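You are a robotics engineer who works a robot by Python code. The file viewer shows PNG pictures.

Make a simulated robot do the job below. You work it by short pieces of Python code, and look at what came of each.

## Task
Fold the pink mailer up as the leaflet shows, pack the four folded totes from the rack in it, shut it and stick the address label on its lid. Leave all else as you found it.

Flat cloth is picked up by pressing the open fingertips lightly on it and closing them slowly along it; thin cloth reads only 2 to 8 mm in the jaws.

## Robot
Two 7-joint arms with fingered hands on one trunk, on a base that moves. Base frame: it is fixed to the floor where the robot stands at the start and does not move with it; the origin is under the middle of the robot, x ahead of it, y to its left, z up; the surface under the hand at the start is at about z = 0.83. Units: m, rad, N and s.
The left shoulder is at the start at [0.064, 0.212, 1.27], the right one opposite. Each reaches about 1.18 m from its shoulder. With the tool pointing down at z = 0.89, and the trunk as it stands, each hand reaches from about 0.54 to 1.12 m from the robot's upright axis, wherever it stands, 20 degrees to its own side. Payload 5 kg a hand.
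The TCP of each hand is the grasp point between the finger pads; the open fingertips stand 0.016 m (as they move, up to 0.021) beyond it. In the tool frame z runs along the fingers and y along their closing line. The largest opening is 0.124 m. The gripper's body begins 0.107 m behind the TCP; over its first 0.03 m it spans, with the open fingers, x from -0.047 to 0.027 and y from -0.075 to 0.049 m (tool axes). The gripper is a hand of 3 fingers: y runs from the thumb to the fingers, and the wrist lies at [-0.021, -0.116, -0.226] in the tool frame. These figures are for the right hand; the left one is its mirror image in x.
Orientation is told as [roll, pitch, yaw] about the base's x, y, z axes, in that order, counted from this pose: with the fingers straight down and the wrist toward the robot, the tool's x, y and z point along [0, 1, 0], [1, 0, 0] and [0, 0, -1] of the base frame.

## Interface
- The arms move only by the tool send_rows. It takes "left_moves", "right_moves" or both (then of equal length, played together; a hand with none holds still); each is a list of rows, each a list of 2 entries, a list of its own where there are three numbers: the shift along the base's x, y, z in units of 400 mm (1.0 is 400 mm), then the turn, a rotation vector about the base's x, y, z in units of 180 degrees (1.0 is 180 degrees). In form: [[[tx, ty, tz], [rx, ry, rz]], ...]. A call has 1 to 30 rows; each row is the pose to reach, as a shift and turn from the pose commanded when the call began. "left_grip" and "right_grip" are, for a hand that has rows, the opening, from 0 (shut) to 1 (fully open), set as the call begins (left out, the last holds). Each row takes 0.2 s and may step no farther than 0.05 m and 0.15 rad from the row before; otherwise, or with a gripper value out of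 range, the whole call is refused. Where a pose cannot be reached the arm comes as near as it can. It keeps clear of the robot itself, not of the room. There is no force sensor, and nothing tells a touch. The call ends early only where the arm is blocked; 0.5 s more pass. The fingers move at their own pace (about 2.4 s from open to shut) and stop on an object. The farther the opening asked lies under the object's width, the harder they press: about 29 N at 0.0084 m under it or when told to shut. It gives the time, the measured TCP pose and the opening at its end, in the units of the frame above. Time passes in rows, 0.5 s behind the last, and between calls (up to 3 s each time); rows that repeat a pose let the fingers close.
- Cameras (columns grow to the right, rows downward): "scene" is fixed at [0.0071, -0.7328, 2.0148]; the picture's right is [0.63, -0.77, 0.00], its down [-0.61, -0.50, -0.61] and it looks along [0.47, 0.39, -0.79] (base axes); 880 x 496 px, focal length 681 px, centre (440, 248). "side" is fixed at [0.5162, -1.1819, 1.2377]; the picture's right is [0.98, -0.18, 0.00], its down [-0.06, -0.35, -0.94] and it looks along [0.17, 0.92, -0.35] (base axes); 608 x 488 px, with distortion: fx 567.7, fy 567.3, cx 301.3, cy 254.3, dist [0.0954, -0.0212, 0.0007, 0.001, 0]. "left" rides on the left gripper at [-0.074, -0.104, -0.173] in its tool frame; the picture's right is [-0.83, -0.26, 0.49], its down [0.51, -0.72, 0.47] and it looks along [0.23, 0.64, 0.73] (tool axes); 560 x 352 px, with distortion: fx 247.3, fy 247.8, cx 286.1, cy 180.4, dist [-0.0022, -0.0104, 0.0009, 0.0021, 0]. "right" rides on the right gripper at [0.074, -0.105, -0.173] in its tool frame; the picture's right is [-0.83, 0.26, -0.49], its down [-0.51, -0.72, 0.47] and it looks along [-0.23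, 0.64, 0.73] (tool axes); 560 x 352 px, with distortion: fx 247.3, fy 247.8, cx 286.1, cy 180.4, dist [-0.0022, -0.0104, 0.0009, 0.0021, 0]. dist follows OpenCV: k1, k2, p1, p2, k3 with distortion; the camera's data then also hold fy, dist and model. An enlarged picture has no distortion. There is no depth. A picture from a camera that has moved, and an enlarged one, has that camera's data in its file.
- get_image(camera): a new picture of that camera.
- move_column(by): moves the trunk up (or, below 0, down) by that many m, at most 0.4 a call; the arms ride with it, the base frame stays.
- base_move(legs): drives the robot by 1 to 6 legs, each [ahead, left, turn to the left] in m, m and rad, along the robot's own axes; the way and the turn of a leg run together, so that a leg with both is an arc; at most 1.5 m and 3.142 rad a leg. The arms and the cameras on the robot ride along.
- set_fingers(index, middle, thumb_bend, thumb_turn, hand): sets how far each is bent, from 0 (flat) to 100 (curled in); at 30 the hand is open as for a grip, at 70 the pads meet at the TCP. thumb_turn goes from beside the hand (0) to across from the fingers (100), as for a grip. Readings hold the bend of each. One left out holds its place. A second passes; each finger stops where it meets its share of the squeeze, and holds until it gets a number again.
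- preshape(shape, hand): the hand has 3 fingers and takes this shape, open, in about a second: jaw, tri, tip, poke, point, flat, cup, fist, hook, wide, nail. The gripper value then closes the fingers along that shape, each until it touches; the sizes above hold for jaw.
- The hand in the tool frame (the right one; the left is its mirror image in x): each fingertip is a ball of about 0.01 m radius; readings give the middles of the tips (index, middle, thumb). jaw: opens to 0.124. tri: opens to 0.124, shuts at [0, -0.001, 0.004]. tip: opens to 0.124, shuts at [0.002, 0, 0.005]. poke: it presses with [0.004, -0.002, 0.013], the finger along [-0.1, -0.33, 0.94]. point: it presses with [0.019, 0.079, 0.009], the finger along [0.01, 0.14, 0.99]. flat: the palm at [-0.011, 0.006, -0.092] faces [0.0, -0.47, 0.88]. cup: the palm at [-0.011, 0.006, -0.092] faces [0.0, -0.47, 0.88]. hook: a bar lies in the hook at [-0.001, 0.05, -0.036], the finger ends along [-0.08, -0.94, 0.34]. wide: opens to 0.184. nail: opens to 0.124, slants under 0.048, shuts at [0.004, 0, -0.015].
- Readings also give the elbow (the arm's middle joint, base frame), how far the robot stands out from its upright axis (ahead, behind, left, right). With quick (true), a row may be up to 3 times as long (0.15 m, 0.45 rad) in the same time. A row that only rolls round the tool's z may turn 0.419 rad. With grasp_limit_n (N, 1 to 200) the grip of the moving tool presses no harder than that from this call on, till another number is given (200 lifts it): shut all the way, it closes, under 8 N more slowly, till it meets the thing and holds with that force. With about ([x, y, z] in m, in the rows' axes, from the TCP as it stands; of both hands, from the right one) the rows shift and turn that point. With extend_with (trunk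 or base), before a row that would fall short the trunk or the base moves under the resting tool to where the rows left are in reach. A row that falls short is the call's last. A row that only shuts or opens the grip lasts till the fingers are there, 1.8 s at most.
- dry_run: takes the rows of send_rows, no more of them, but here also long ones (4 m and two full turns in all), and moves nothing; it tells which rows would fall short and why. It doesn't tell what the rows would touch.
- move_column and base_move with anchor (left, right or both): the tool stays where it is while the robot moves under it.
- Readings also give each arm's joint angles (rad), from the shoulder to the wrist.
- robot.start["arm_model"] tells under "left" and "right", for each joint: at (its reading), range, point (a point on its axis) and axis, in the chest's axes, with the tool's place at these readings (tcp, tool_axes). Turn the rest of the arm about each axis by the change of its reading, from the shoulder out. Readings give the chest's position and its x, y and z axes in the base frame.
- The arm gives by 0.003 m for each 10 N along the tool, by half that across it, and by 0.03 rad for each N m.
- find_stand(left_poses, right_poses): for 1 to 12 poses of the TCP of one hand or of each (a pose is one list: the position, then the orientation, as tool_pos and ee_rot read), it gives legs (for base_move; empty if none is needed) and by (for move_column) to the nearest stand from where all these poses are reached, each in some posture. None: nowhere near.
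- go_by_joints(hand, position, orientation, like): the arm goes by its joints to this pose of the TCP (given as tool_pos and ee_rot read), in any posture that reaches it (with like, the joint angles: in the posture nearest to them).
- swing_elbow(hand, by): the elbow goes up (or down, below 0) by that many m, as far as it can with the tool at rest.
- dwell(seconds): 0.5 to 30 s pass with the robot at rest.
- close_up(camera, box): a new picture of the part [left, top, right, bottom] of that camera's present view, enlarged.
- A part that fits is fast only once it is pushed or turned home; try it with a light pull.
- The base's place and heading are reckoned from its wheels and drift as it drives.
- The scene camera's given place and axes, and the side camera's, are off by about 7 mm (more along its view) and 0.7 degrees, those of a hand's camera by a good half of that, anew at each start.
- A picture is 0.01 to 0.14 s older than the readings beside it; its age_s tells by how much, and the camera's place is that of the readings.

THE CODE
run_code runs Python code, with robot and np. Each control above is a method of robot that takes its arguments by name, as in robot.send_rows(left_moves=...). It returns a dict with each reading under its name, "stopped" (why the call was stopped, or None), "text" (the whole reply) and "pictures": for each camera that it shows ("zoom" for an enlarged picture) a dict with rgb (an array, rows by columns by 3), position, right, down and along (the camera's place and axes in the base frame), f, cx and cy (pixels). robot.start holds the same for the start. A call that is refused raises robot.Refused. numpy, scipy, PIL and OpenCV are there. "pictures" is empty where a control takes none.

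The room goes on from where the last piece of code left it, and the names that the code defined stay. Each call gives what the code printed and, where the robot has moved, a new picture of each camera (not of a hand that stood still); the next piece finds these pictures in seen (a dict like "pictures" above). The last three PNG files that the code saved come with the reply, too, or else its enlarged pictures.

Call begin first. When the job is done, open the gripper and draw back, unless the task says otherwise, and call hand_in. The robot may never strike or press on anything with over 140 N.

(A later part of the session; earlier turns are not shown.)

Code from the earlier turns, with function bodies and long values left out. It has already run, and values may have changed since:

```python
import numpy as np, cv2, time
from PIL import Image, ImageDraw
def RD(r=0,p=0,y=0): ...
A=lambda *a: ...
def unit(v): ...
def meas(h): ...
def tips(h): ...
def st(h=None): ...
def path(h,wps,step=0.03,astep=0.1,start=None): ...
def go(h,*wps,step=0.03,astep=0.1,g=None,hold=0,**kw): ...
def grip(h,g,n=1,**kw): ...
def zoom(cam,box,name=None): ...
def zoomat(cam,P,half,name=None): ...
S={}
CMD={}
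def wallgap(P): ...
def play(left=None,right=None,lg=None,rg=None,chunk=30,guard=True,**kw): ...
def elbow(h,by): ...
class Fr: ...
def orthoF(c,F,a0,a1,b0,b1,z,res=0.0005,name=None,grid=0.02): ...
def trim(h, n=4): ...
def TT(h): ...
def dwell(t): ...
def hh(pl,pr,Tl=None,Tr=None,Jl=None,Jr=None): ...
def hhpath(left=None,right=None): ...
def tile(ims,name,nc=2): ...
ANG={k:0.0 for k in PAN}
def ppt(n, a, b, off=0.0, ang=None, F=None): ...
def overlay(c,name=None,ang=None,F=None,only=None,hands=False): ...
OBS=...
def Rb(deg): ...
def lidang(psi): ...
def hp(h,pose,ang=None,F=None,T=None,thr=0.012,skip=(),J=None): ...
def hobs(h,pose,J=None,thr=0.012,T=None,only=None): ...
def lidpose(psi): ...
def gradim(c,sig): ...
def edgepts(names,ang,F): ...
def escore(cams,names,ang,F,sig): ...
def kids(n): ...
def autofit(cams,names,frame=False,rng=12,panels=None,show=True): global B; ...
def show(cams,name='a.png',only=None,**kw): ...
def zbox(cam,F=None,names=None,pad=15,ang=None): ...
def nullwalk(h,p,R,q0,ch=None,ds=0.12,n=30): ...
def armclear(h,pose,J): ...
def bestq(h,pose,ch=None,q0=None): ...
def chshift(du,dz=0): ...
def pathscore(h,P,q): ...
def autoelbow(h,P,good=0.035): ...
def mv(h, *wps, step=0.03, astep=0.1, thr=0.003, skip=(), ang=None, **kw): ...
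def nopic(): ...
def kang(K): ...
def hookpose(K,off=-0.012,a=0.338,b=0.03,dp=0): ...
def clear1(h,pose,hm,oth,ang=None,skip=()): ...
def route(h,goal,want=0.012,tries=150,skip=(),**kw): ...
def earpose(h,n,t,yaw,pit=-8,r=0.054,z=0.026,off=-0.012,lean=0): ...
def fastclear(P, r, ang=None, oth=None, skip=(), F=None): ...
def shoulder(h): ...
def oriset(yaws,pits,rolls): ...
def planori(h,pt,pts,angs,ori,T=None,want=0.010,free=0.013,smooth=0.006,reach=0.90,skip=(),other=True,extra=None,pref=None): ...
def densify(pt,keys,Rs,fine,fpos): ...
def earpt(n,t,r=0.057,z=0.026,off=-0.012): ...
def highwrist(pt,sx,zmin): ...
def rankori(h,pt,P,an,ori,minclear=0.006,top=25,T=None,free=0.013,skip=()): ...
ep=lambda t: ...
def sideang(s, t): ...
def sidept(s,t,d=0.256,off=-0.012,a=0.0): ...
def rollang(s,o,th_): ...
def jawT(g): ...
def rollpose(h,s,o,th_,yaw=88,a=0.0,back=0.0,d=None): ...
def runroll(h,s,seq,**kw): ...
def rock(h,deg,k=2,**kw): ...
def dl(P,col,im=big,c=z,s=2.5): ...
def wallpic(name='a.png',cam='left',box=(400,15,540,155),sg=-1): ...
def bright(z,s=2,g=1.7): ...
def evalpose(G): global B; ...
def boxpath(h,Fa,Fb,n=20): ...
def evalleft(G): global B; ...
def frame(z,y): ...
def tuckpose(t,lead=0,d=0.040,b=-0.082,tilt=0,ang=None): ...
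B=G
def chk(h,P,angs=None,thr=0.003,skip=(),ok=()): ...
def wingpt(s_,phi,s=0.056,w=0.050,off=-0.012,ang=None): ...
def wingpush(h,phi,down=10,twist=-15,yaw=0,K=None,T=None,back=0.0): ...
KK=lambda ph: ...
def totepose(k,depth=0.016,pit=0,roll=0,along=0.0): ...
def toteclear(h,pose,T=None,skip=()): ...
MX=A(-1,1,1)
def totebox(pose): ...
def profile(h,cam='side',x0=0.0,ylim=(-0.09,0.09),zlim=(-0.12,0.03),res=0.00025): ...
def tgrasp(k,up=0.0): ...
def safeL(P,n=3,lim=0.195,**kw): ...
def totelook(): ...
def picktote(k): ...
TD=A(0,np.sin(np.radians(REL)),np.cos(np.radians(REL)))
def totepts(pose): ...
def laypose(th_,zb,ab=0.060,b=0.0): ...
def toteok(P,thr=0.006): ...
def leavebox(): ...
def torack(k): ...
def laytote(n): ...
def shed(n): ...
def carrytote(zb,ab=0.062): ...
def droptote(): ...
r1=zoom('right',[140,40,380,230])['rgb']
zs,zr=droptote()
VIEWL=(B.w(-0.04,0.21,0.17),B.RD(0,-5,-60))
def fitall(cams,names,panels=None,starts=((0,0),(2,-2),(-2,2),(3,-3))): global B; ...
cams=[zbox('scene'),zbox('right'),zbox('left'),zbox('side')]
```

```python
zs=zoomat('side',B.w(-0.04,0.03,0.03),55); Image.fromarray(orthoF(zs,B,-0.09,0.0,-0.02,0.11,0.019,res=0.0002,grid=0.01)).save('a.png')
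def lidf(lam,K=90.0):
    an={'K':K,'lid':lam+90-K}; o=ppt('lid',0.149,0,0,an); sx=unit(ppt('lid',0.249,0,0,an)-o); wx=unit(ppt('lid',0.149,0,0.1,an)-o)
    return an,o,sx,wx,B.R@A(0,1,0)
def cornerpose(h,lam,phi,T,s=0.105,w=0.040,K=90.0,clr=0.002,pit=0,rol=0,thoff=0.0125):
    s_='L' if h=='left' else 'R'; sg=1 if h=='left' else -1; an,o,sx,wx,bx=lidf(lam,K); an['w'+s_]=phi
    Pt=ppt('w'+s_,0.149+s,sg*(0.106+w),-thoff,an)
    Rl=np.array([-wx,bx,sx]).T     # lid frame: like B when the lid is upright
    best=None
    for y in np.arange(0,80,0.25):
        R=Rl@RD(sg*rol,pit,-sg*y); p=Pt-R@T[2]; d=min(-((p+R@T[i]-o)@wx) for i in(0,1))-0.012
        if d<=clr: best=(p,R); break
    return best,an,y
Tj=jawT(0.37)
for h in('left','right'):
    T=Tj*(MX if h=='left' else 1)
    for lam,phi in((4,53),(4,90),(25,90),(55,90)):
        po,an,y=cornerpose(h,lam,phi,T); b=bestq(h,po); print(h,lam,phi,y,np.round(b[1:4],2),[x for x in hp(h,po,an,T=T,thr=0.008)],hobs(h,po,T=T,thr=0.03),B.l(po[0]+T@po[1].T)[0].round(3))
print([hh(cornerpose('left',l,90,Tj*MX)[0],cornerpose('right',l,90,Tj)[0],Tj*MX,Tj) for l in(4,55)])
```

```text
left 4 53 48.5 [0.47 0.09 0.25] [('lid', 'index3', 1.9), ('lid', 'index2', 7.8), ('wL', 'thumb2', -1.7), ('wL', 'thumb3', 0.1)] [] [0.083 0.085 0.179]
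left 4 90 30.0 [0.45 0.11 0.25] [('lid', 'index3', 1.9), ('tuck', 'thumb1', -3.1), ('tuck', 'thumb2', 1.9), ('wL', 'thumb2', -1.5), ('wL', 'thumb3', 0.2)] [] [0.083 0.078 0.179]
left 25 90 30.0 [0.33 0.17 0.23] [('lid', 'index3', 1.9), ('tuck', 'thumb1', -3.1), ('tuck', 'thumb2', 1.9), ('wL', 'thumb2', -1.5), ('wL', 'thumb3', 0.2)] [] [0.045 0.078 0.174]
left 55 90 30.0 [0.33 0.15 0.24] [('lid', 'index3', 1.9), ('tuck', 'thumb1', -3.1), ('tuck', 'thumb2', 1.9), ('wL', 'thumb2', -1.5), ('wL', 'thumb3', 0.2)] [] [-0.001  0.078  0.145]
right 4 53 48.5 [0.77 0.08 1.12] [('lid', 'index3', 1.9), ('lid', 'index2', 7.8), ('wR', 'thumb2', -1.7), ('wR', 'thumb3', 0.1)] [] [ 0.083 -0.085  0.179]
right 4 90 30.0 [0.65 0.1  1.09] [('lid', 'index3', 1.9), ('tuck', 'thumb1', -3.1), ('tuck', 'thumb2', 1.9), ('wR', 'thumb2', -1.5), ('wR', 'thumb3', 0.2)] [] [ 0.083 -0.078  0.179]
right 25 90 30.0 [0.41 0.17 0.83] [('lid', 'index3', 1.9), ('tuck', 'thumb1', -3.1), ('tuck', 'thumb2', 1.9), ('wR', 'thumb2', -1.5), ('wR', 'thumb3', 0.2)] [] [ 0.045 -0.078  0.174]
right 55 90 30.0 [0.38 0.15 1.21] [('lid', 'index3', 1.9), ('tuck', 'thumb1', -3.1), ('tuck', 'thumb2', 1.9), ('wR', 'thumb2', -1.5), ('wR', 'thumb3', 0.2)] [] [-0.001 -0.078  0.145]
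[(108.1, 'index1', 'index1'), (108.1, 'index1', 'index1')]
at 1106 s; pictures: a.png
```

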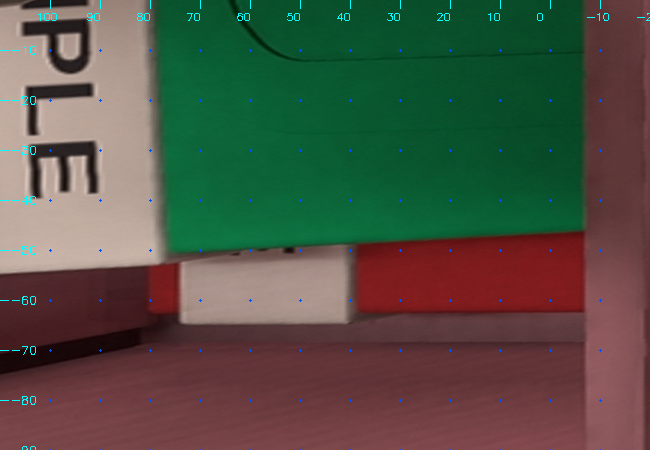

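```python
for pit,rol in((-8,0),(-8,-8),(-8,8),(-14,0),(-12,-10)):
    out=[]
    for lam,phi in((4,53),(4,91),(52,91)):
        po,an,y=cornerpose('left',lam,phi,Tj*MX,pit=pit,rol=rol); b=bestq('left',po); out.append((y,np.round(b[1:4],2).tolist(),[x for x in hp('left',po,an,T=Tj*MX,thr=0.012) if x[1] not in('thumb3','index3')]))
    print(pit,rol,out)
```

```text
-8 0 [(np.float64(48.25), [0.55, 0.11, 0.27], [('lid', 'index2', 6.1), ('tuck', 'index2', 6.4), ('wL', 'thumb2', -0.8)]), (np.float64(29.25), [0.49, 0.14, 0.28], [('lid', 'index2', 8.2), ('tuck', 'thumb1', 1.5), ('tuck', 'thumb2', 6.5), ('tuck', 'index2', 8.9), ('wL', 'thumb2', 0.4)]), (np.float64(29.25), [0.34, 0.15, 0.36], [('lid', 'index2', 8.2), ('tuck', 'thumb1', 1.5), ('tuck', 'thumb2', 6.5), ('tuck', 'index2', 8.9), ('wL', 'thumb2', 0.4)])]
-8 -8 [(np.float64(48.0), [0.53, 0.11, 0.27], [('lid', 'index2', 8.0), ('tuck', 'index2', 9.6), ('wL', 'thumb2', 2.4)]), (np.float64(28.75), [0.51, 0.14, 0.26], [('lid', 'index2', 9.6), ('tuck', 'thumb1', 8.7), ('tuck', 'index2', 11.1), ('wL', 'thumb2', 3.2)]), (np.float64(28.75), [0.34, 0.15, 0.27], [('lid', 'index2', 9.6), ('tuck', 'thumb1', 8.7), ('tuck', 'index2', 11.1), ('wL', 'thumb2', 3.2)])]
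-8 8 [(np.float64(48.5), [0.52, 0.13, 0.27], [('lid', 'index2', 2.8), ('lid', 'index1', 8.1), ('tuck', 'index2', 2.8), ('tuck', 'index1', 8.1), ('wL', 'thumb2', -3.9)]), (np.float64(29.5), [0.46, 0.15, 0.26], [('lid', 'index2', 6.6), ('lid', 'index1', 11.5), ('tuck', 'thumb1', -4.2), ('tuck', 'thumb2', 1.4), ('tuck', 'index2', 6.6), ('tuck', 'index1', 11.5), ('wL', 'thumb2', -2.3)]), (np.float64(29.5), [0.37, 0.14, 0.42], [('lid', 'index2', 6.6), ('lid', 'index1', 11.5), ('tuck', 'thumb1', -4.2), ('tuck', 'thumb2', 1.4), ('tuck', 'index2', 6.6), ('tuck', 'index1', 11.5), ('wL', 'thumb2', -2.3)])]
-14 0 [(np.float64(47.25), [0.54, 0.13, 0.28], [('lid', 'index2', 4.5), ('tuck', 'index2', 4.5), ('wL', 'thumb2', -0.3)]), (np.float64(27.5), [0.44, 0.15, 0.26], [('lid', 'index2', 6.2), ('tuck', 'index2', 6.2), ('tuck', 'thumb1', 6.3), ('tuck', 'thumb2', 11.3), ('wL', 'thumb2', 1.6)]), (np.float64(27.5), [0.38, 0.13, 0.36], [('lid', 'index2', 6.2), ('tuck', 'index2', 6.2), ('tuck', 'thumb1', 6.3), ('tuck', 'thumb2', 11.3), ('wL', 'thumb2', 1.6)])]
-12 -10 [(np.float64(47.5), [0.56, 0.12, 0.28], [('lid', 'index2', 7.5), ('tuck', 'index2', 8.3), ('wL', 'thumb2', 3.6)]), (np.float64(27.75), [0.49, 0.15, 0.28], [('lid', 'index2', 8.6), ('tuck', 'index2', 9.1), ('wL', 'thumb2', 4.7)]), (np.float64(27.75), [0.36, 0.14, 0.26], [('lid', 'index2', 8.6), ('tuck', 'index2', 9.1), ('wL', 'thumb2', 4.7)])]
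at 1106 s; pictures: none, as the robot has not moved
```

```python
ANG.update(wL=52.5,wR=52.5)
CP=dict(pit=-10,rol=-8,thoff=0.013,K=89.5)
grip('left',0.37,n=2,grasp_limit_n=200); grip('right',0.37,n=2,grasp_limit_n=200); dwell(0.5)
TC={h:TT(h) for h in('left','right')}; print(TC)
play(left=[CMD['left']]*3,right=[CMD['right']]*3,lg=0.58,rg=0.58)
C0={h:cornerpose(h,3.7,52.5,TC[h],**CP)[0] for h in TC}
for h,sg in(('right',-1),('left',1)):
    p,R=C0[h]; pre=(p-R@A(0,0,0.065),R); via=(pre[0]+B.R@A(-0.04,sg*0.06,0.0),R)
    P=chk(h,path(h,[via,pre],0.025),thr=0.006)
    if h=='left': safeL(P)
    else: autoelbow(h,P); play(right=P)
    trim(h,2)
    P=chk(h,path(h,[C0[h]],0.015),thr=0.004)
    if h=='left': safeL(P)
    else: play(right=P)
st()
cams=[zbox('scene'),zbox('right'),zbox('left'),zbox('side')]
tile([overlay(c,only=['F','oL','oR','lid','tuck','wL','wR']) for c in cams],'a.png')
```

```text
{'left': array([[-0.0078,  0.0313,  0.0055],
       [ 0.0152,  0.0323,  0.0041],
       [-0.0002, -0.0335,  0.0033]]), 'right': array([[ 0.0074,  0.0325,  0.0049],
       [-0.0162,  0.032 ,  0.0044],
       [ 0.0003, -0.0329,  0.0035]])}
trim right [-1.2 -1.7  0.9] [ 0.13  0.07 -0.27]
trim left [-1.1  0.9  0.1] [0.07 0.11 0.17]
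left pos [ 0.6534 -0.355   1.0161] rpy [ -5.4 -12.3 -56.6] gap 0.069 err mm [ 2.  -0.8 -1.6] deg [0.1 0.3 0.2] bend [47.0, 47.0, 49.0, 100.0]
   q [0.745, 0.272, -0.183, 1.881, 0.798, -1.484, -0.243] elb [0.2963, -0.0084, 0.9479] tips [[0.6711, -0.3971, 1.0219], [0.6898, -0.3845, 1.0207], [0.6301, -0.3169, 1.0036]]
right pos [ 0.6145 -0.5847  1.0177] rpy [  5.2 -12.4  39.8] gap 0.0694 err mm [ 0.5  1.4 -0. ] deg [-0.   0.1  0.2] bend [47.0, 47.0, 49.0, 100.0]
   q [1.119, 0.798, -0.822, 1.695, 1.468, -0.998, -0.351] elb [0.1049, -0.8603, 1.1251] tips [[0.644, -0.5492, 1.0235], [0.66, -0.568, 1.0213], [0.5799, -0.6138, 1.0047]]
at 1121 s; pictures: scene, right, left, side, a.png
```

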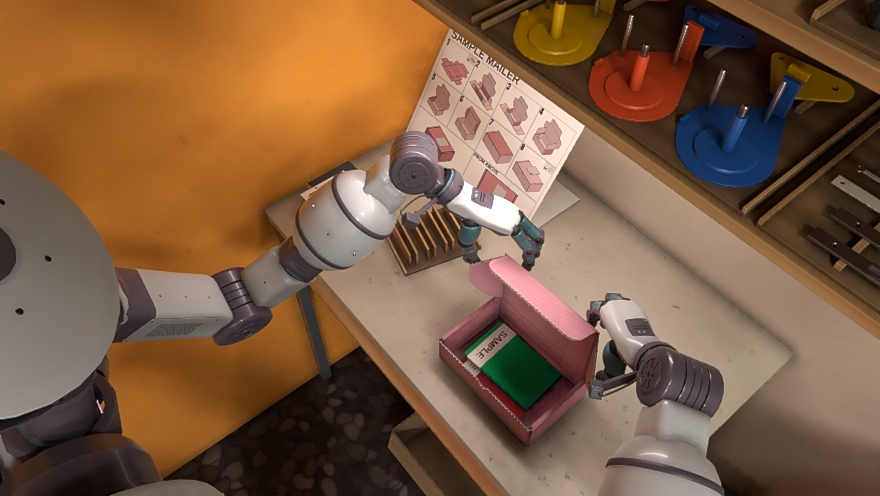

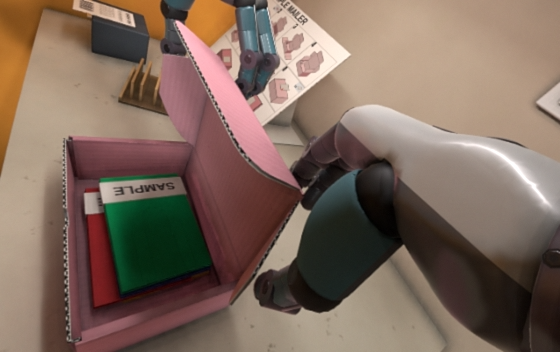

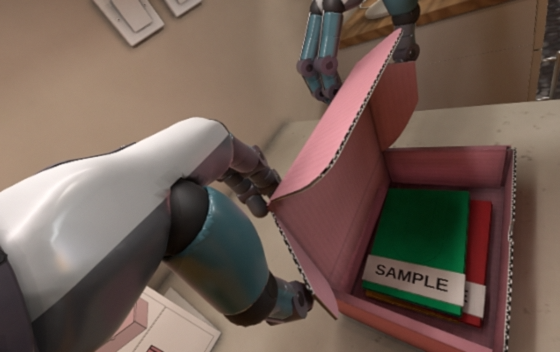

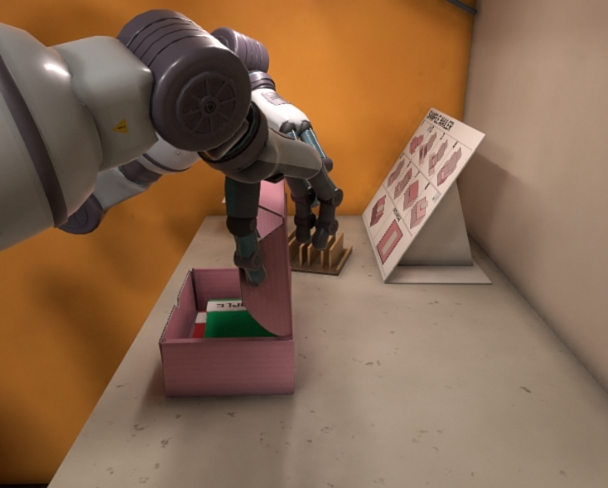

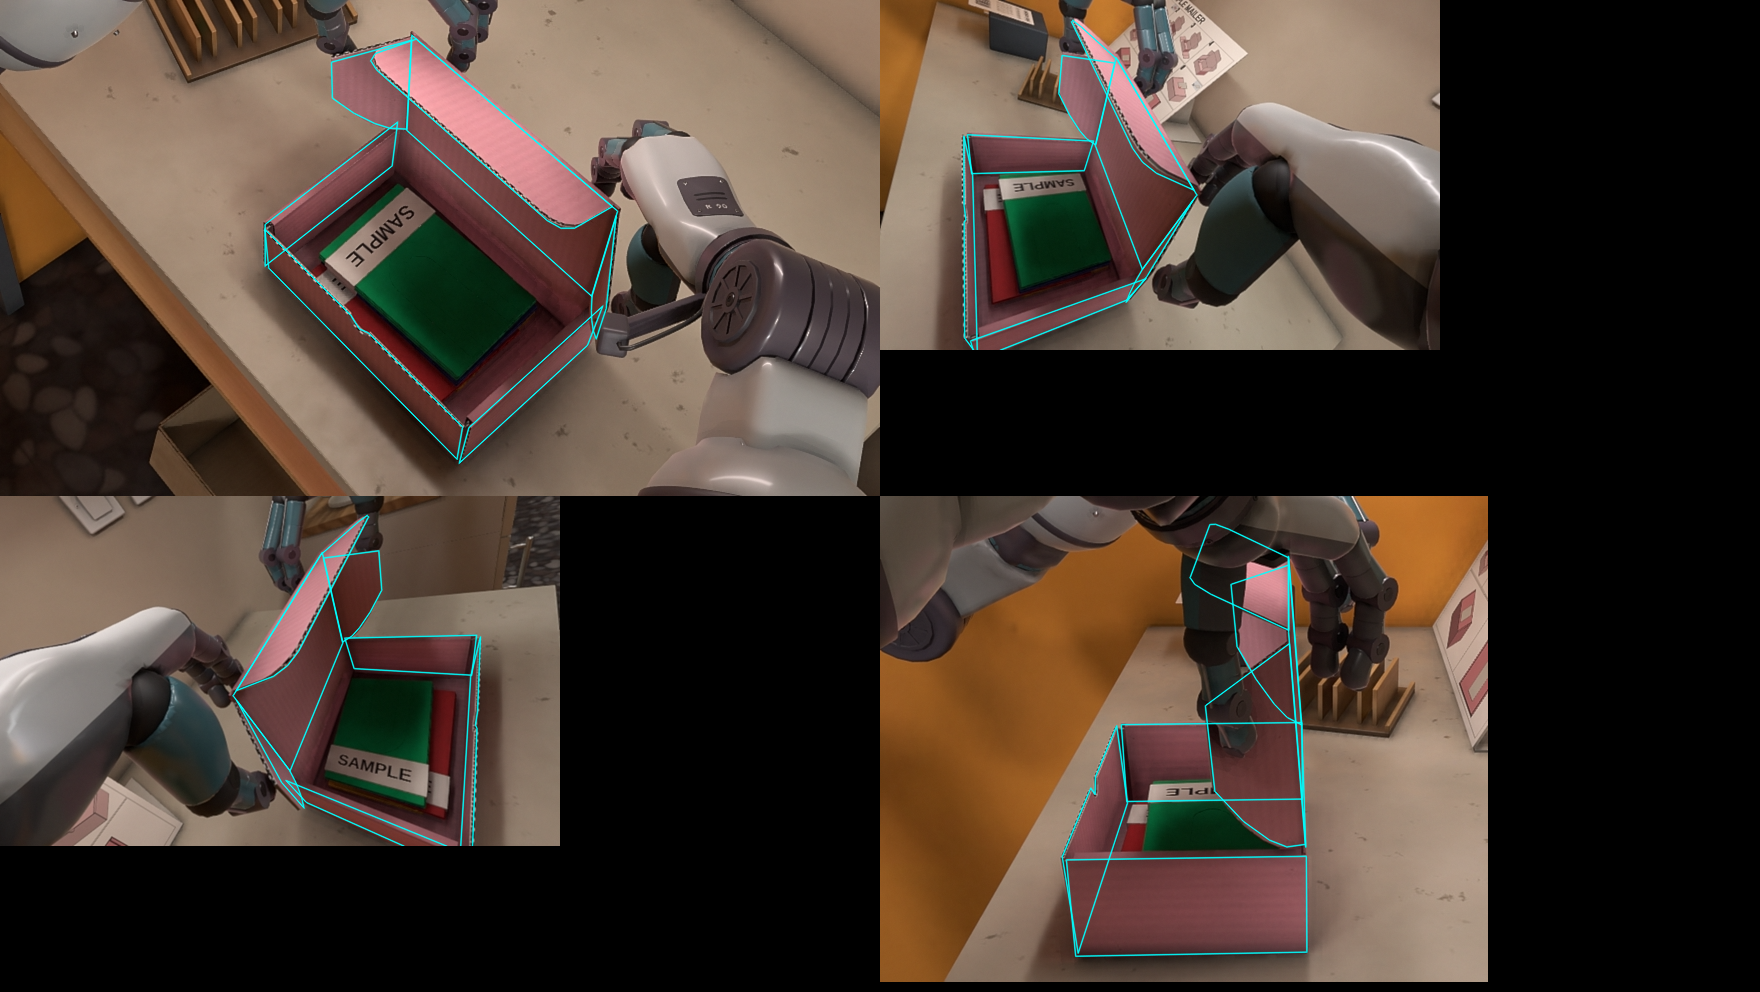

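```python
def both(seq,**kw):
    W={h:[cornerpose(h,l,ph[h] if isinstance(ph,dict) else ph,TC[h],**CP)[0] for l,ph in seq] for h in TC}
    assert hhpath(left=W['left'],right=W['right'])>30
    for i in range(0,len(seq),5):
        play(left=W['left'][i:i+5],right=W['right'][i:i+5],**kw)
        if wallgap(S['left_elbow'])<0.19: elbow('left',-0.015)
play(left=[CMD['left']]*4,right=[CMD['right']]*4,lg=0.37,rg=0.37)
both([(3.7+0.03*i,ph) for i,ph in enumerate(np.arange(56,91,3.4))])
ANG.update(wL=89,wR=89,K=89.5,lid=4.5)
cams=[zbox('scene'),zbox('right'),zbox('left')]
autofit(cams,['wL','wR','lid'],rng=7); st()
tile([overlay(c,only=['oL','oR','iL','iR','lid','tuck','wL','wR']) for c in cams[1:]]+[c['rgb'] for c in cams[1:]],'a.png')
```

```text
hand-hand (136.4, 'index2', 'index2', 10) lowest [(165.5, 'thumb3'), (165.9, 'thumb3')] ikerr 0.0 margin L 0.49 R 0.62 wall 0.289
{'wL': 83.4, 'wR': 85.0, 'lid': 5.5} Fr(0.5659,-0.4595,-9.00) uv [ 0.6491 -0.3317]
left pos [ 0.64   -0.3635  1.0168] rpy [ -6.2 -13.9 -35.9] gap 0.0462 err mm [ 0.2  1.1 -0.2] deg [-0.2 -0.2 -0.3] bend [55.0, 55.0, 55.0, 100.0]
   q [0.667, 0.236, -0.241, 2.026, 0.45, -1.435, 0.113] elb [0.2608, -0.0186, 0.9262] tips [[0.661, -0.3889, 1.0209], [0.6743, -0.3704, 1.0184], [0.6134, -0.345, 1.0062]]
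right pos [ 0.6067 -0.5722  1.0165] rpy [  6.  -13.5  19.4] gap 0.0454 err mm [ 0.6 -0.1 -0.5] deg [-0.1 -0.   0.5] bend [56.0, 55.0, 56.0, 100.0]
   q [1.051, 0.834, -0.827, 1.887, 1.031, -0.925, 0.243] elb [0.0781, -0.8618, 1.1152] tips [[0.6339, -0.5531, 1.02], [0.6424, -0.5762, 1.0169], [0.5766, -0.5821, 1.0045]]
at 1126 s; pictures: scene, right, left, side, a.png
```

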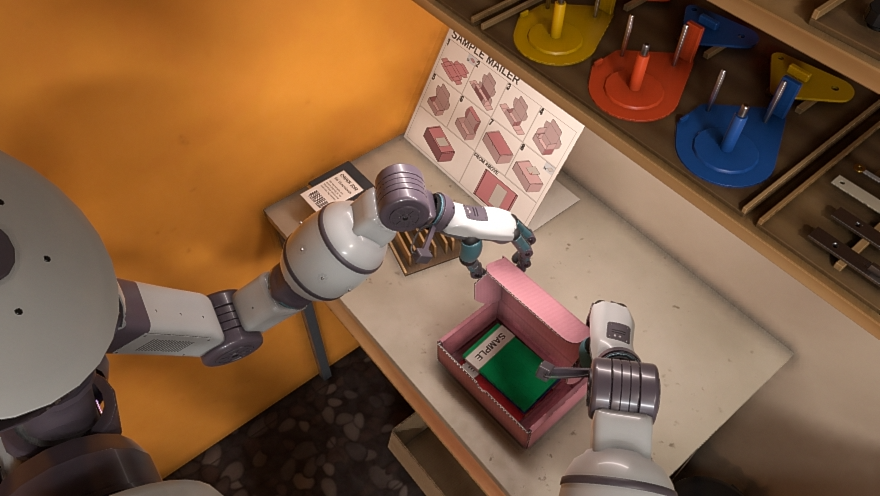

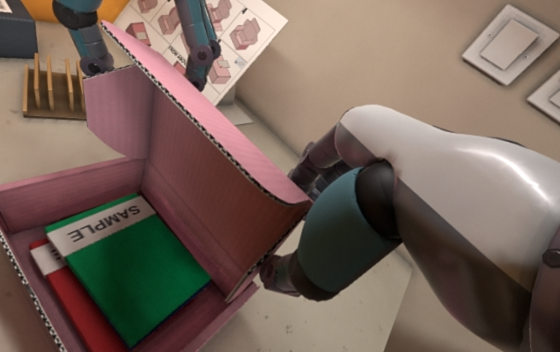

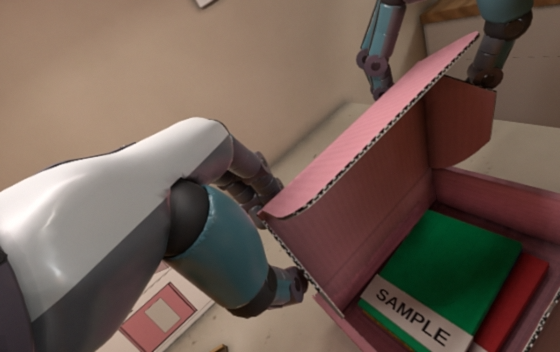

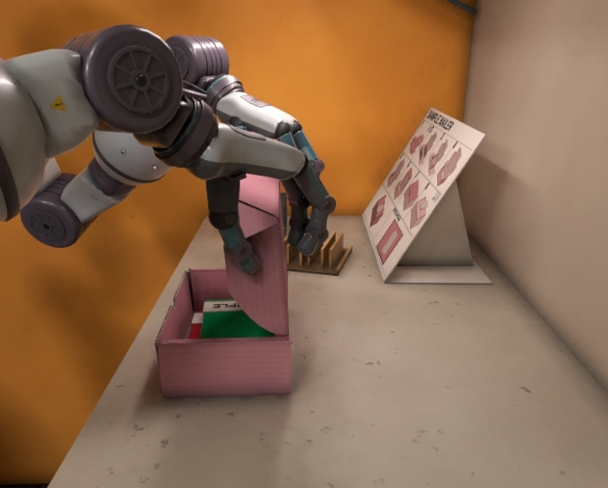

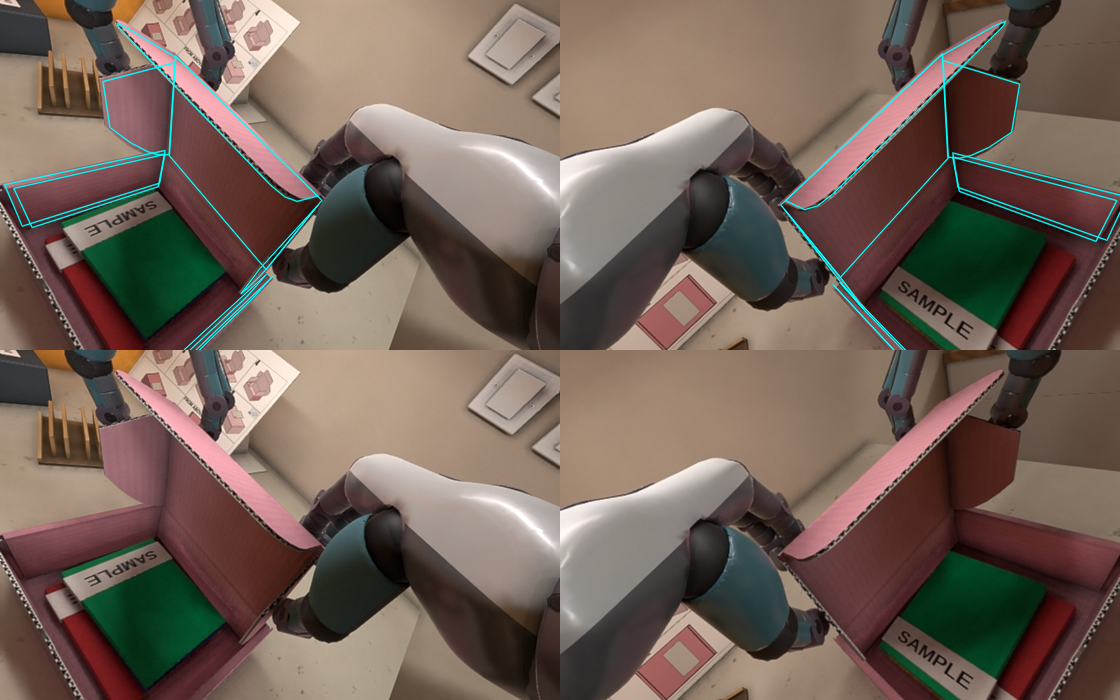

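```python
B1=B; o=B.w(-0.003,0,0); B=Fr(o[0],o[1],B.deg); ANG.update(lid=4)
cams=[zbox('scene'),zbox('right'),zbox('left'),zbox('side')]
fitall(cams,['F','K','lid','tuck','wL','wR'],starts=((0,0),(1,1),(-1,-1)))
print('shift',B1.l(B.o)*1000)
def squeeze(dl,dr,n=2):
    play(left=[(CMD['left'][0]+B.R@A(0,-dl,0),CMD['left'][1])]*n,right=[(CMD['right'][0]+B.R@A(0,dr,0),CMD['right'][1])]*n)
dl=np.clip((90-ANG['wL'])*np.pi/180*0.036,0,0.004); dr=np.clip((90-ANG['wR'])*np.pi/180*0.036,0,0.004); print(dl,dr); squeeze(dl,dr)
ANG.update(wL=89,wR=89)
cams=[zbox('scene'),zbox('right'),zbox('left'),zbox('side')]
autofit(cams,['lid','wL','wR'],frame=True,rng=5,panels=['F','K','oL','oR','lid','tuck','wL','wR'])
zl=zoomat('left',ppt('wL',0.18,0.13),60); zr=zoomat('right',ppt('wR',0.18,-0.13),60)
tile([overlay(zl,only=['wL','iL']),overlay(zr,only=['wR','iR']),bright(zl,1,1.4),bright(zr,1,1.4)],'a.png')
```

```text
1365.1 {'F': 86.6, 'K': 89.5, 'lid': 4.0, 'tuck': 60.5, 'wL': 82.4, 'wR': 86.0} Fr(0.5610,-0.4595,-8.50)
1365.4 {'F': 87.4, 'K': 88.7, 'lid': 4.4, 'tuck': 62.0, 'wL': 82.9, 'wR': 85.5} Fr(0.5605,-0.4591,-8.50)
1350.1 {'F': 86.3, 'K': 90.3, 'lid': 3.6, 'tuck': 59.5, 'wL': 82.9, 'wR': 85.5} Fr(0.5620,-0.4593,-8.50)
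shift [-5.4569 -0.5475  0.    ]
0.004 0.0028274333882308137
{'lid': 4.4, 'wL': 87.5, 'wR': 84.5} Fr(0.5600,-0.4591,-8.50) uv [ 0.6432 -0.3327]
at 1127 s; pictures: scene, right, left, side, a.png
```

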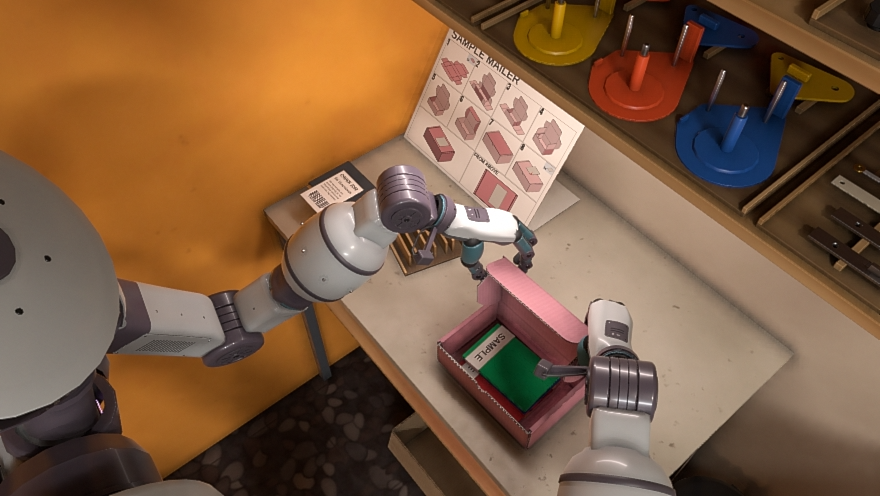

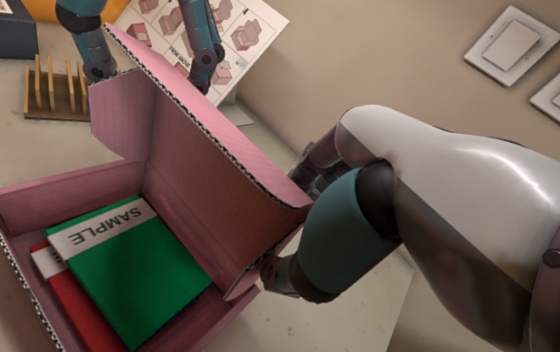

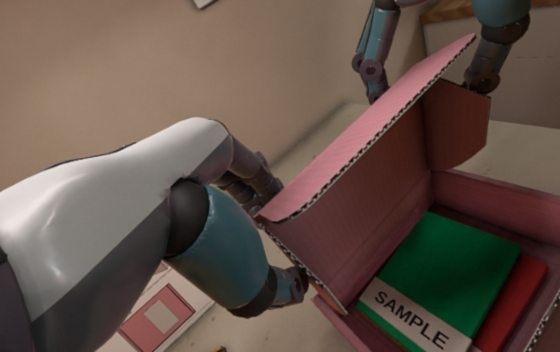

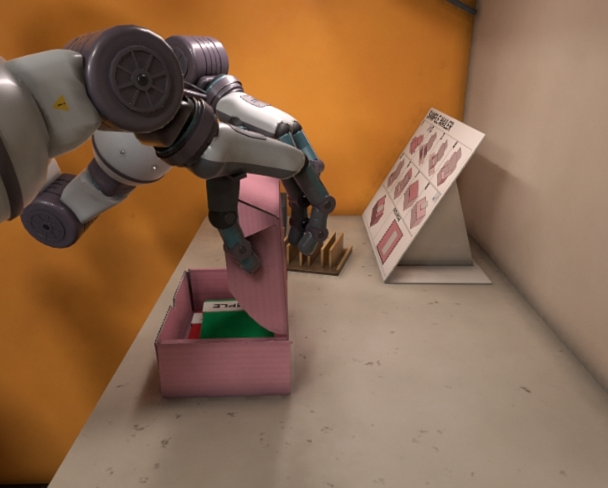

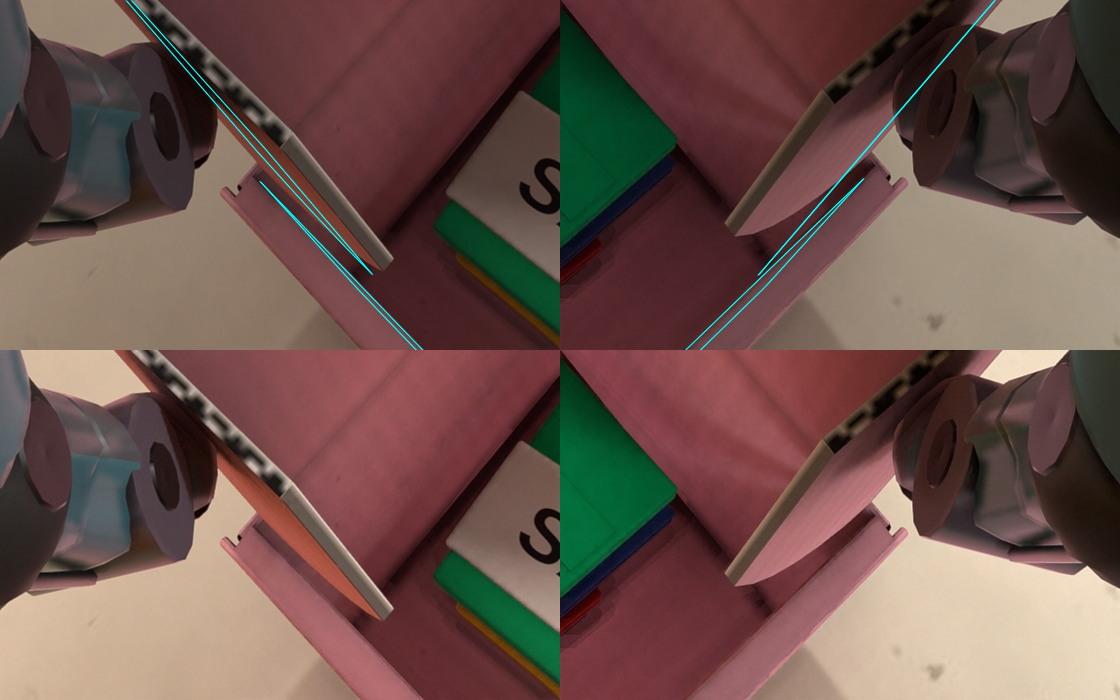

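```python
ANG.update(wL=90.5,wR=93,K=89.5,lid=4)
def tilt(deg,step=2.5):
    o=ppt('lid',0.149,0,0,{'K':89.8}); n=max(1,int(np.ceil(abs(deg)/step))); W={}
    for h in('left','right'):
        p,R=CMD[h]; W[h]=[(o+Rb(-deg*k/n)@(p-o),Rb(-deg*k/n)@R) for k in range(1,n+1)]
    assert hhpath(left=W['left'],right=W['right'])>30
    for i in range(0,n,4):
        play(left=W['left'][i:i+4],right=W['right'][i:i+4])
        if wallgap(S['left_elbow'])<0.19: elbow('left',-0.015)
    ANG['lid']+=deg
    for h in W: p,R=meas(h); print(h,'err',((p-CMD[h][0])@B.R*1000).round(1),TT(h)[:,1:].round(4).ravel())
def wingpics(name='a.png'):
    zl=zoomat('left',ppt('wL',0.19,0.135),75); zr=zoomat('right',ppt('wR',0.19,-0.135),75); zs=zbox('side')
    tile([bright(zl,1,1.4),bright(zr,1,1.4),overlay(zs,only=['F','oR','lid','tuck','wR']),bright(zs,1,1.2)],name)
tilt(18)
cams=[zbox('scene'),zbox('right'),zbox('left'),zbox('side')]
autofit(cams,['lid'],frame=True,rng=10,panels=['F','K','oL','oR','lid','tuck','wL','wR']); wingpics()
```

```text
hand-hand (129.9, 'index2', 'index2', 0) lowest [(149.1, 'thumb3'), (148.1, 'thumb3')] ikerr 0.0 margin L 0.33 R 0.45 wall 0.291
left err [-0.8  1.   0.9] [ 0.032   0.0046  0.0313  0.0045 -0.0343  0.0045]
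right err [-0.4 -0.6  0.7] [ 0.0319  0.005   0.0315  0.0055 -0.0342  0.0027]
{'lid': 13.5} Fr(0.5520,-0.4586,-9.00) uv [ 0.6353 -0.3339]
at 1130 s; pictures: scene, right, left, side, a.png
```

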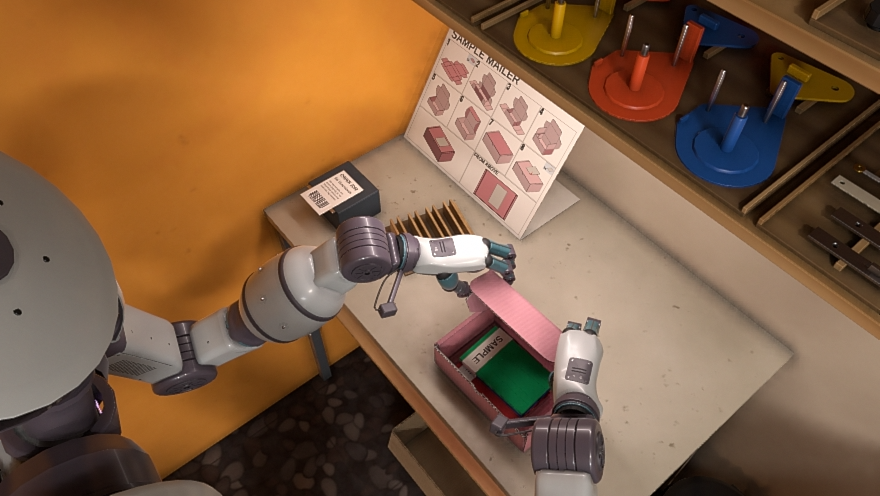

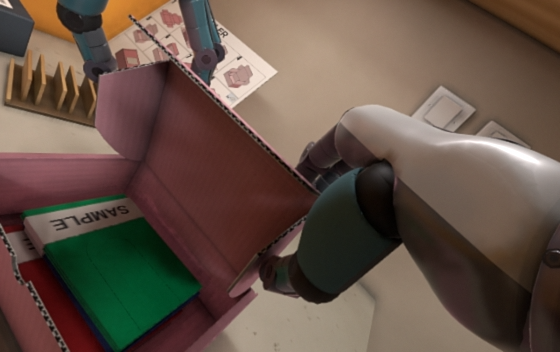

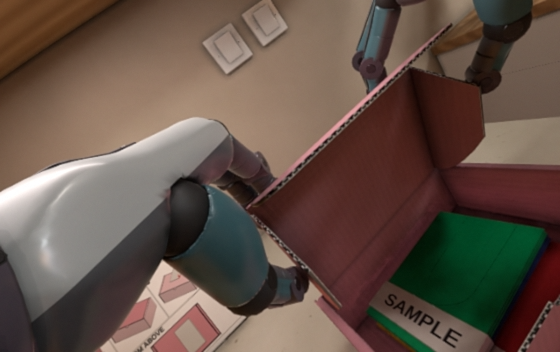

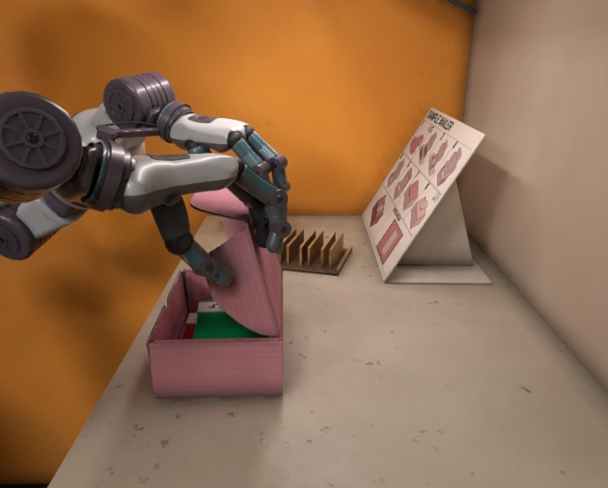

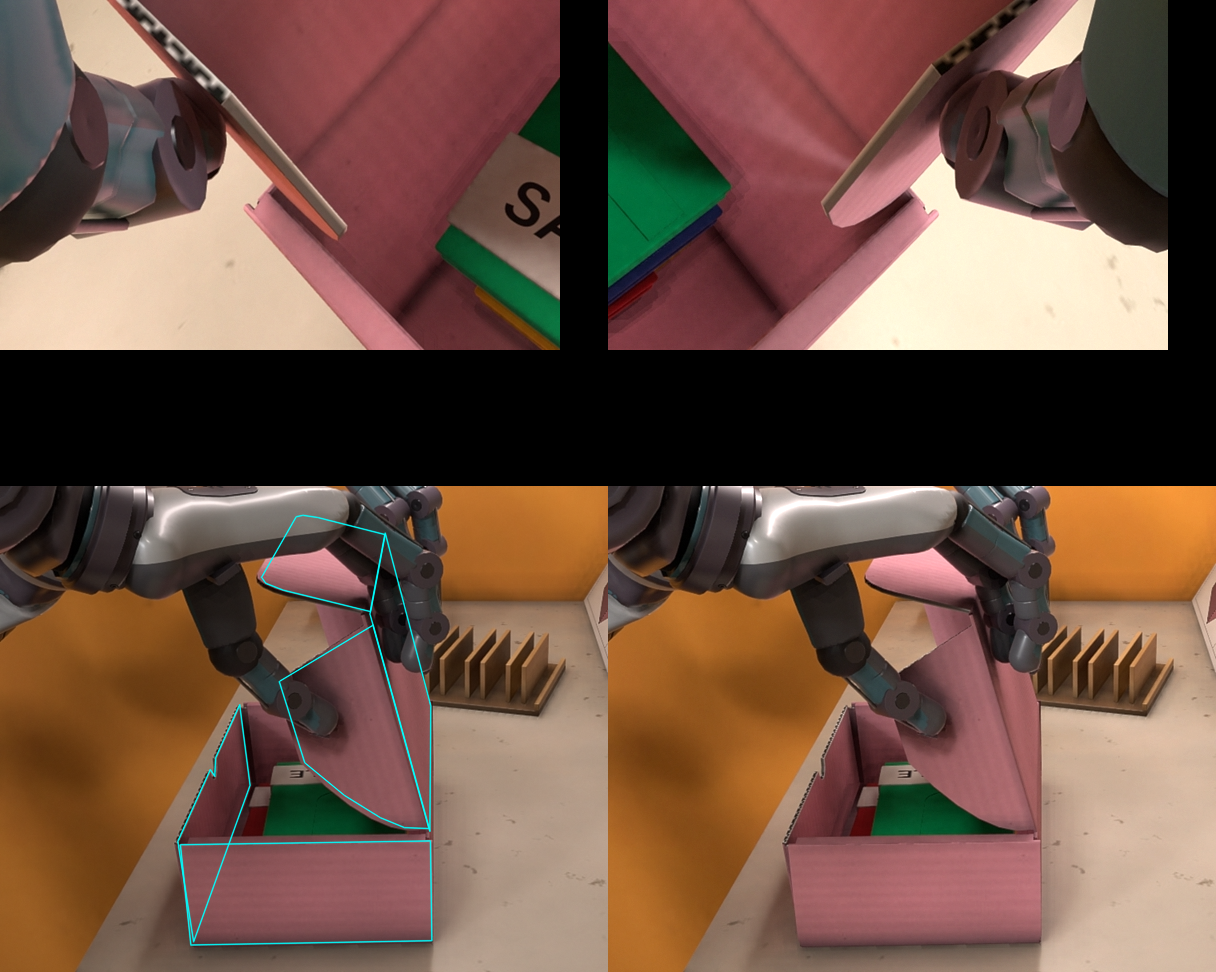

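```python
def lidco(h):
    an,o,sx,wx,bx=lidf(ANG['lid']+ANG['K']-90,ANG['K']); return [np.round([(t-o)@sx*1000,(t-o)@wx*1000,(t-o)@bx*1000],1).tolist() for t in tips(h)]
ANG['lid']=14.5; print(lidco('left'),lidco('right'))
tilt(14,2.0)
cams=[zbox('scene'),zbox('right'),zbox('left'),zbox('side')]
autofit(cams,['lid'],frame=True,rng=10,panels=['F','K','oL','oR','lid','tuck','wL','wR']); wingpics(); print(lidco('left'),lidco('right'))
```

```text
[[116.9, -11.2, 81.4], [115.3, -21.6, 101.8], [97.1, 41.6, 117.1]] [[115.6, -9.9, -78.6], [113.3, -22.0, -100.1], [98.0, 42.3, -116.0]]
hand-hand (129.9, 'index2', 'index2', 0) lowest [(129.6, 'thumb3'), (130.0, 'thumb3')] ikerr 0.0 margin L 0.28 R 0.39 wall 0.284
left err [ 0.3  0.5 -0.5] [ 0.0331  0.0055  0.0313  0.0045 -0.0337  0.0023]
right err [0.2 2.5 0.1] [ 0.0315  0.0052  0.0315  0.0055 -0.0337  0.0029]
{'lid': 25.5} Fr(0.5480,-0.4536,-10.75) uv [ 0.6303 -0.3298]
[[114.2, -9.2, 77.2], [113.9, -17.8, 98.5], [95.0, 44.9, 112.3]] [[112.0, -10.9, -79.5], [110.3, -23.6, -100.0], [91.4, 38.6, -117.4]]
at 1132 s; pictures: scene, right, left, side, a.png
```

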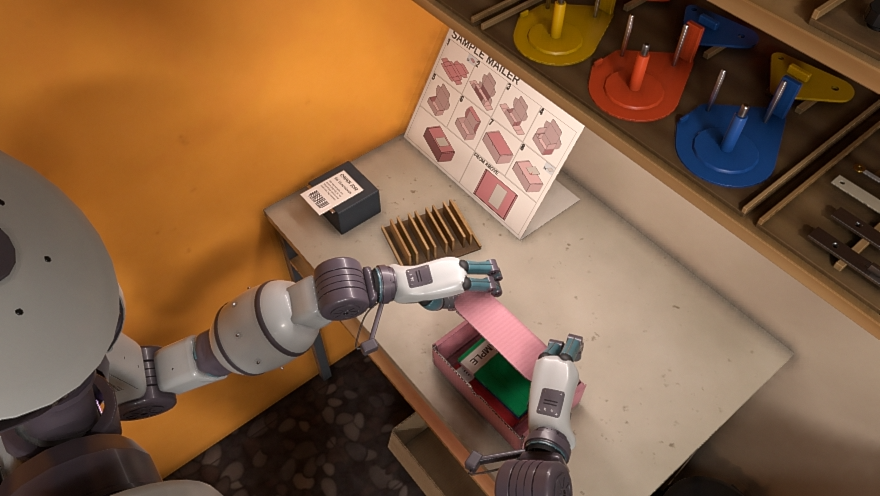

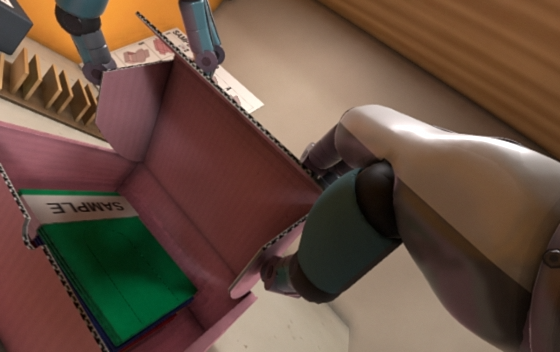

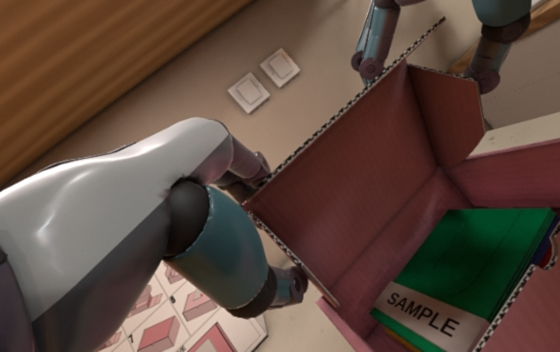

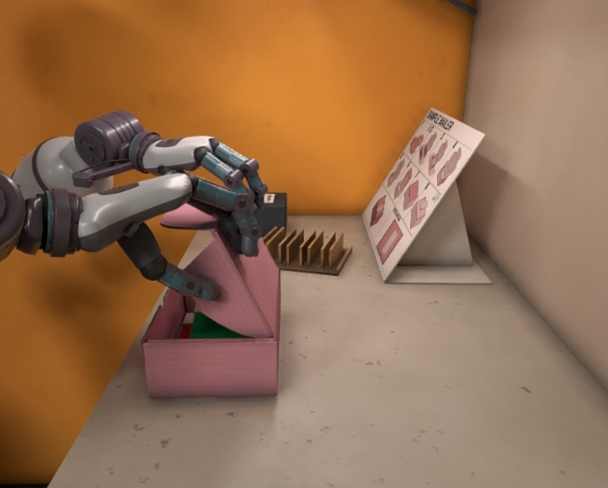

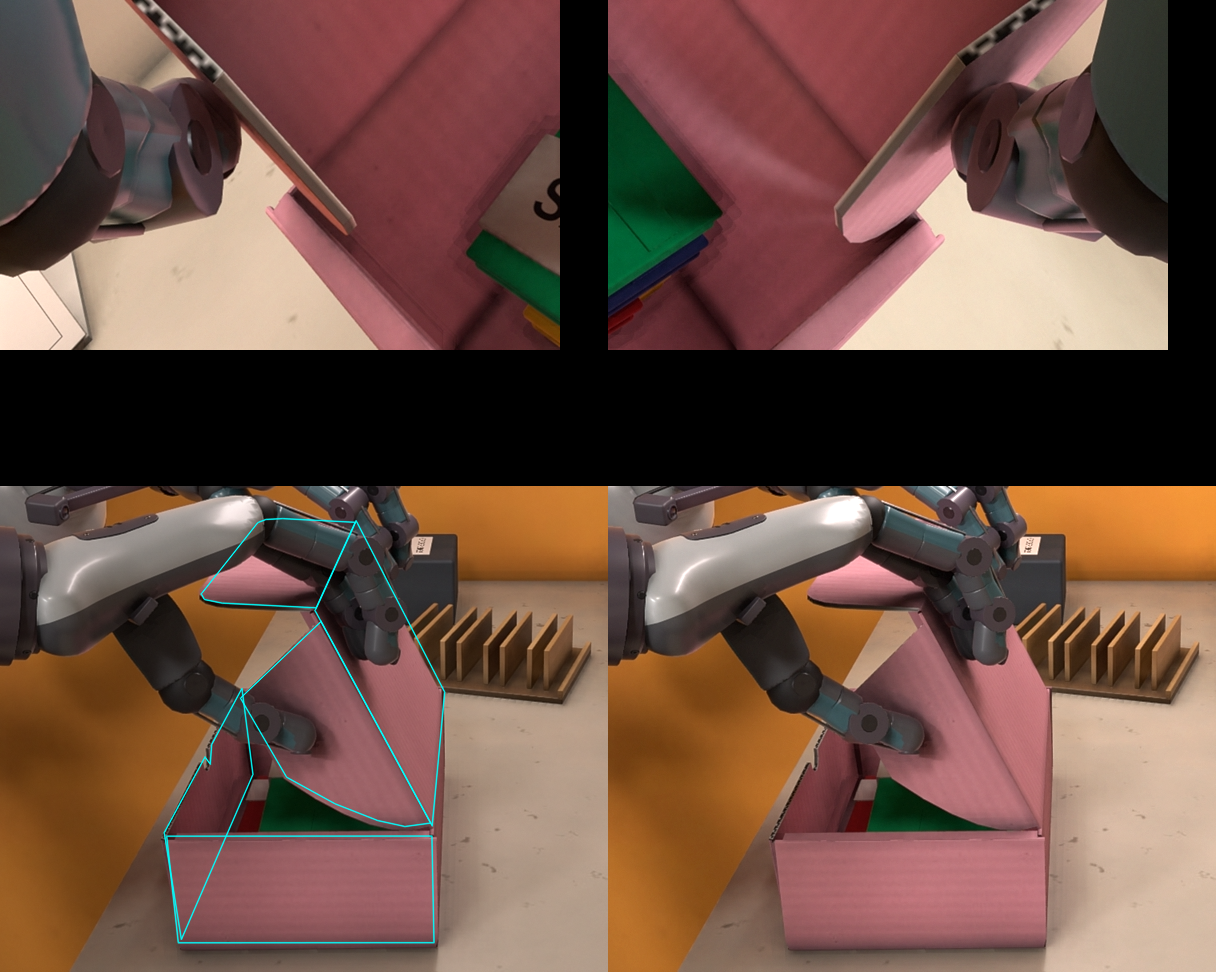

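```python
B=Fr(0.5485,-0.4575,-9.5); ANG.update(lid=26,wL=90,wR=95)
squeeze(0.0,-0.002,1)
tilt(22,2.0)
cams=[zbox('scene'),zbox('right'),zbox('left'),zbox('side')]
autofit(cams,['lid'],rng=10,panels=['lid','tuck','wL','wR']); fitall(cams,['lid','tuck','F'],starts=((0,0),(-2,0),(2,0))); wingpics(); print(lidco('left'),lidco('right'))
```

```text
hand-hand (131.7, 'index2', 'index2', 0) lowest [(73.8, 'cam'), (73.7, 'cam')] ikerr 0.0 margin L 0.28 R 0.39 wall 0.284
left err [ 1.1  0.4 -1.5] [ 0.0314  0.005   0.0313  0.0045 -0.033   0.0039]
right err [-0.9 -0.2  0.4] [ 0.0321  0.0035  0.0311  0.0043 -0.0329  0.0026]
{'lid': 43.4} Fr(0.5485,-0.4575,-9.50) uv [ 0.6316 -0.3335]
1083.2 {'lid': 45.4, 'tuck': 64.0, 'F': 89.4} Fr(0.5395,-0.4585,-9.75)
1066.4 {'lid': 43.4, 'tuck': 67.0, 'F': 86.9} Fr(0.5430,-0.4572,-9.75)
1080.5 {'lid': 45.4, 'tuck': 64.0, 'F': 89.4} Fr(0.5400,-0.4568,-10.00)
[[107.2, -9.6, 83.4], [107.2, -20.1, 103.6], [84.6, 40.2, 118.2]] [[109.8, -10.1, -79.1], [108.0, -21.6, -99.6], [86.4, 37.9, -117.3]]
at 1136 s; pictures: scene, right, left, side, a.png
```

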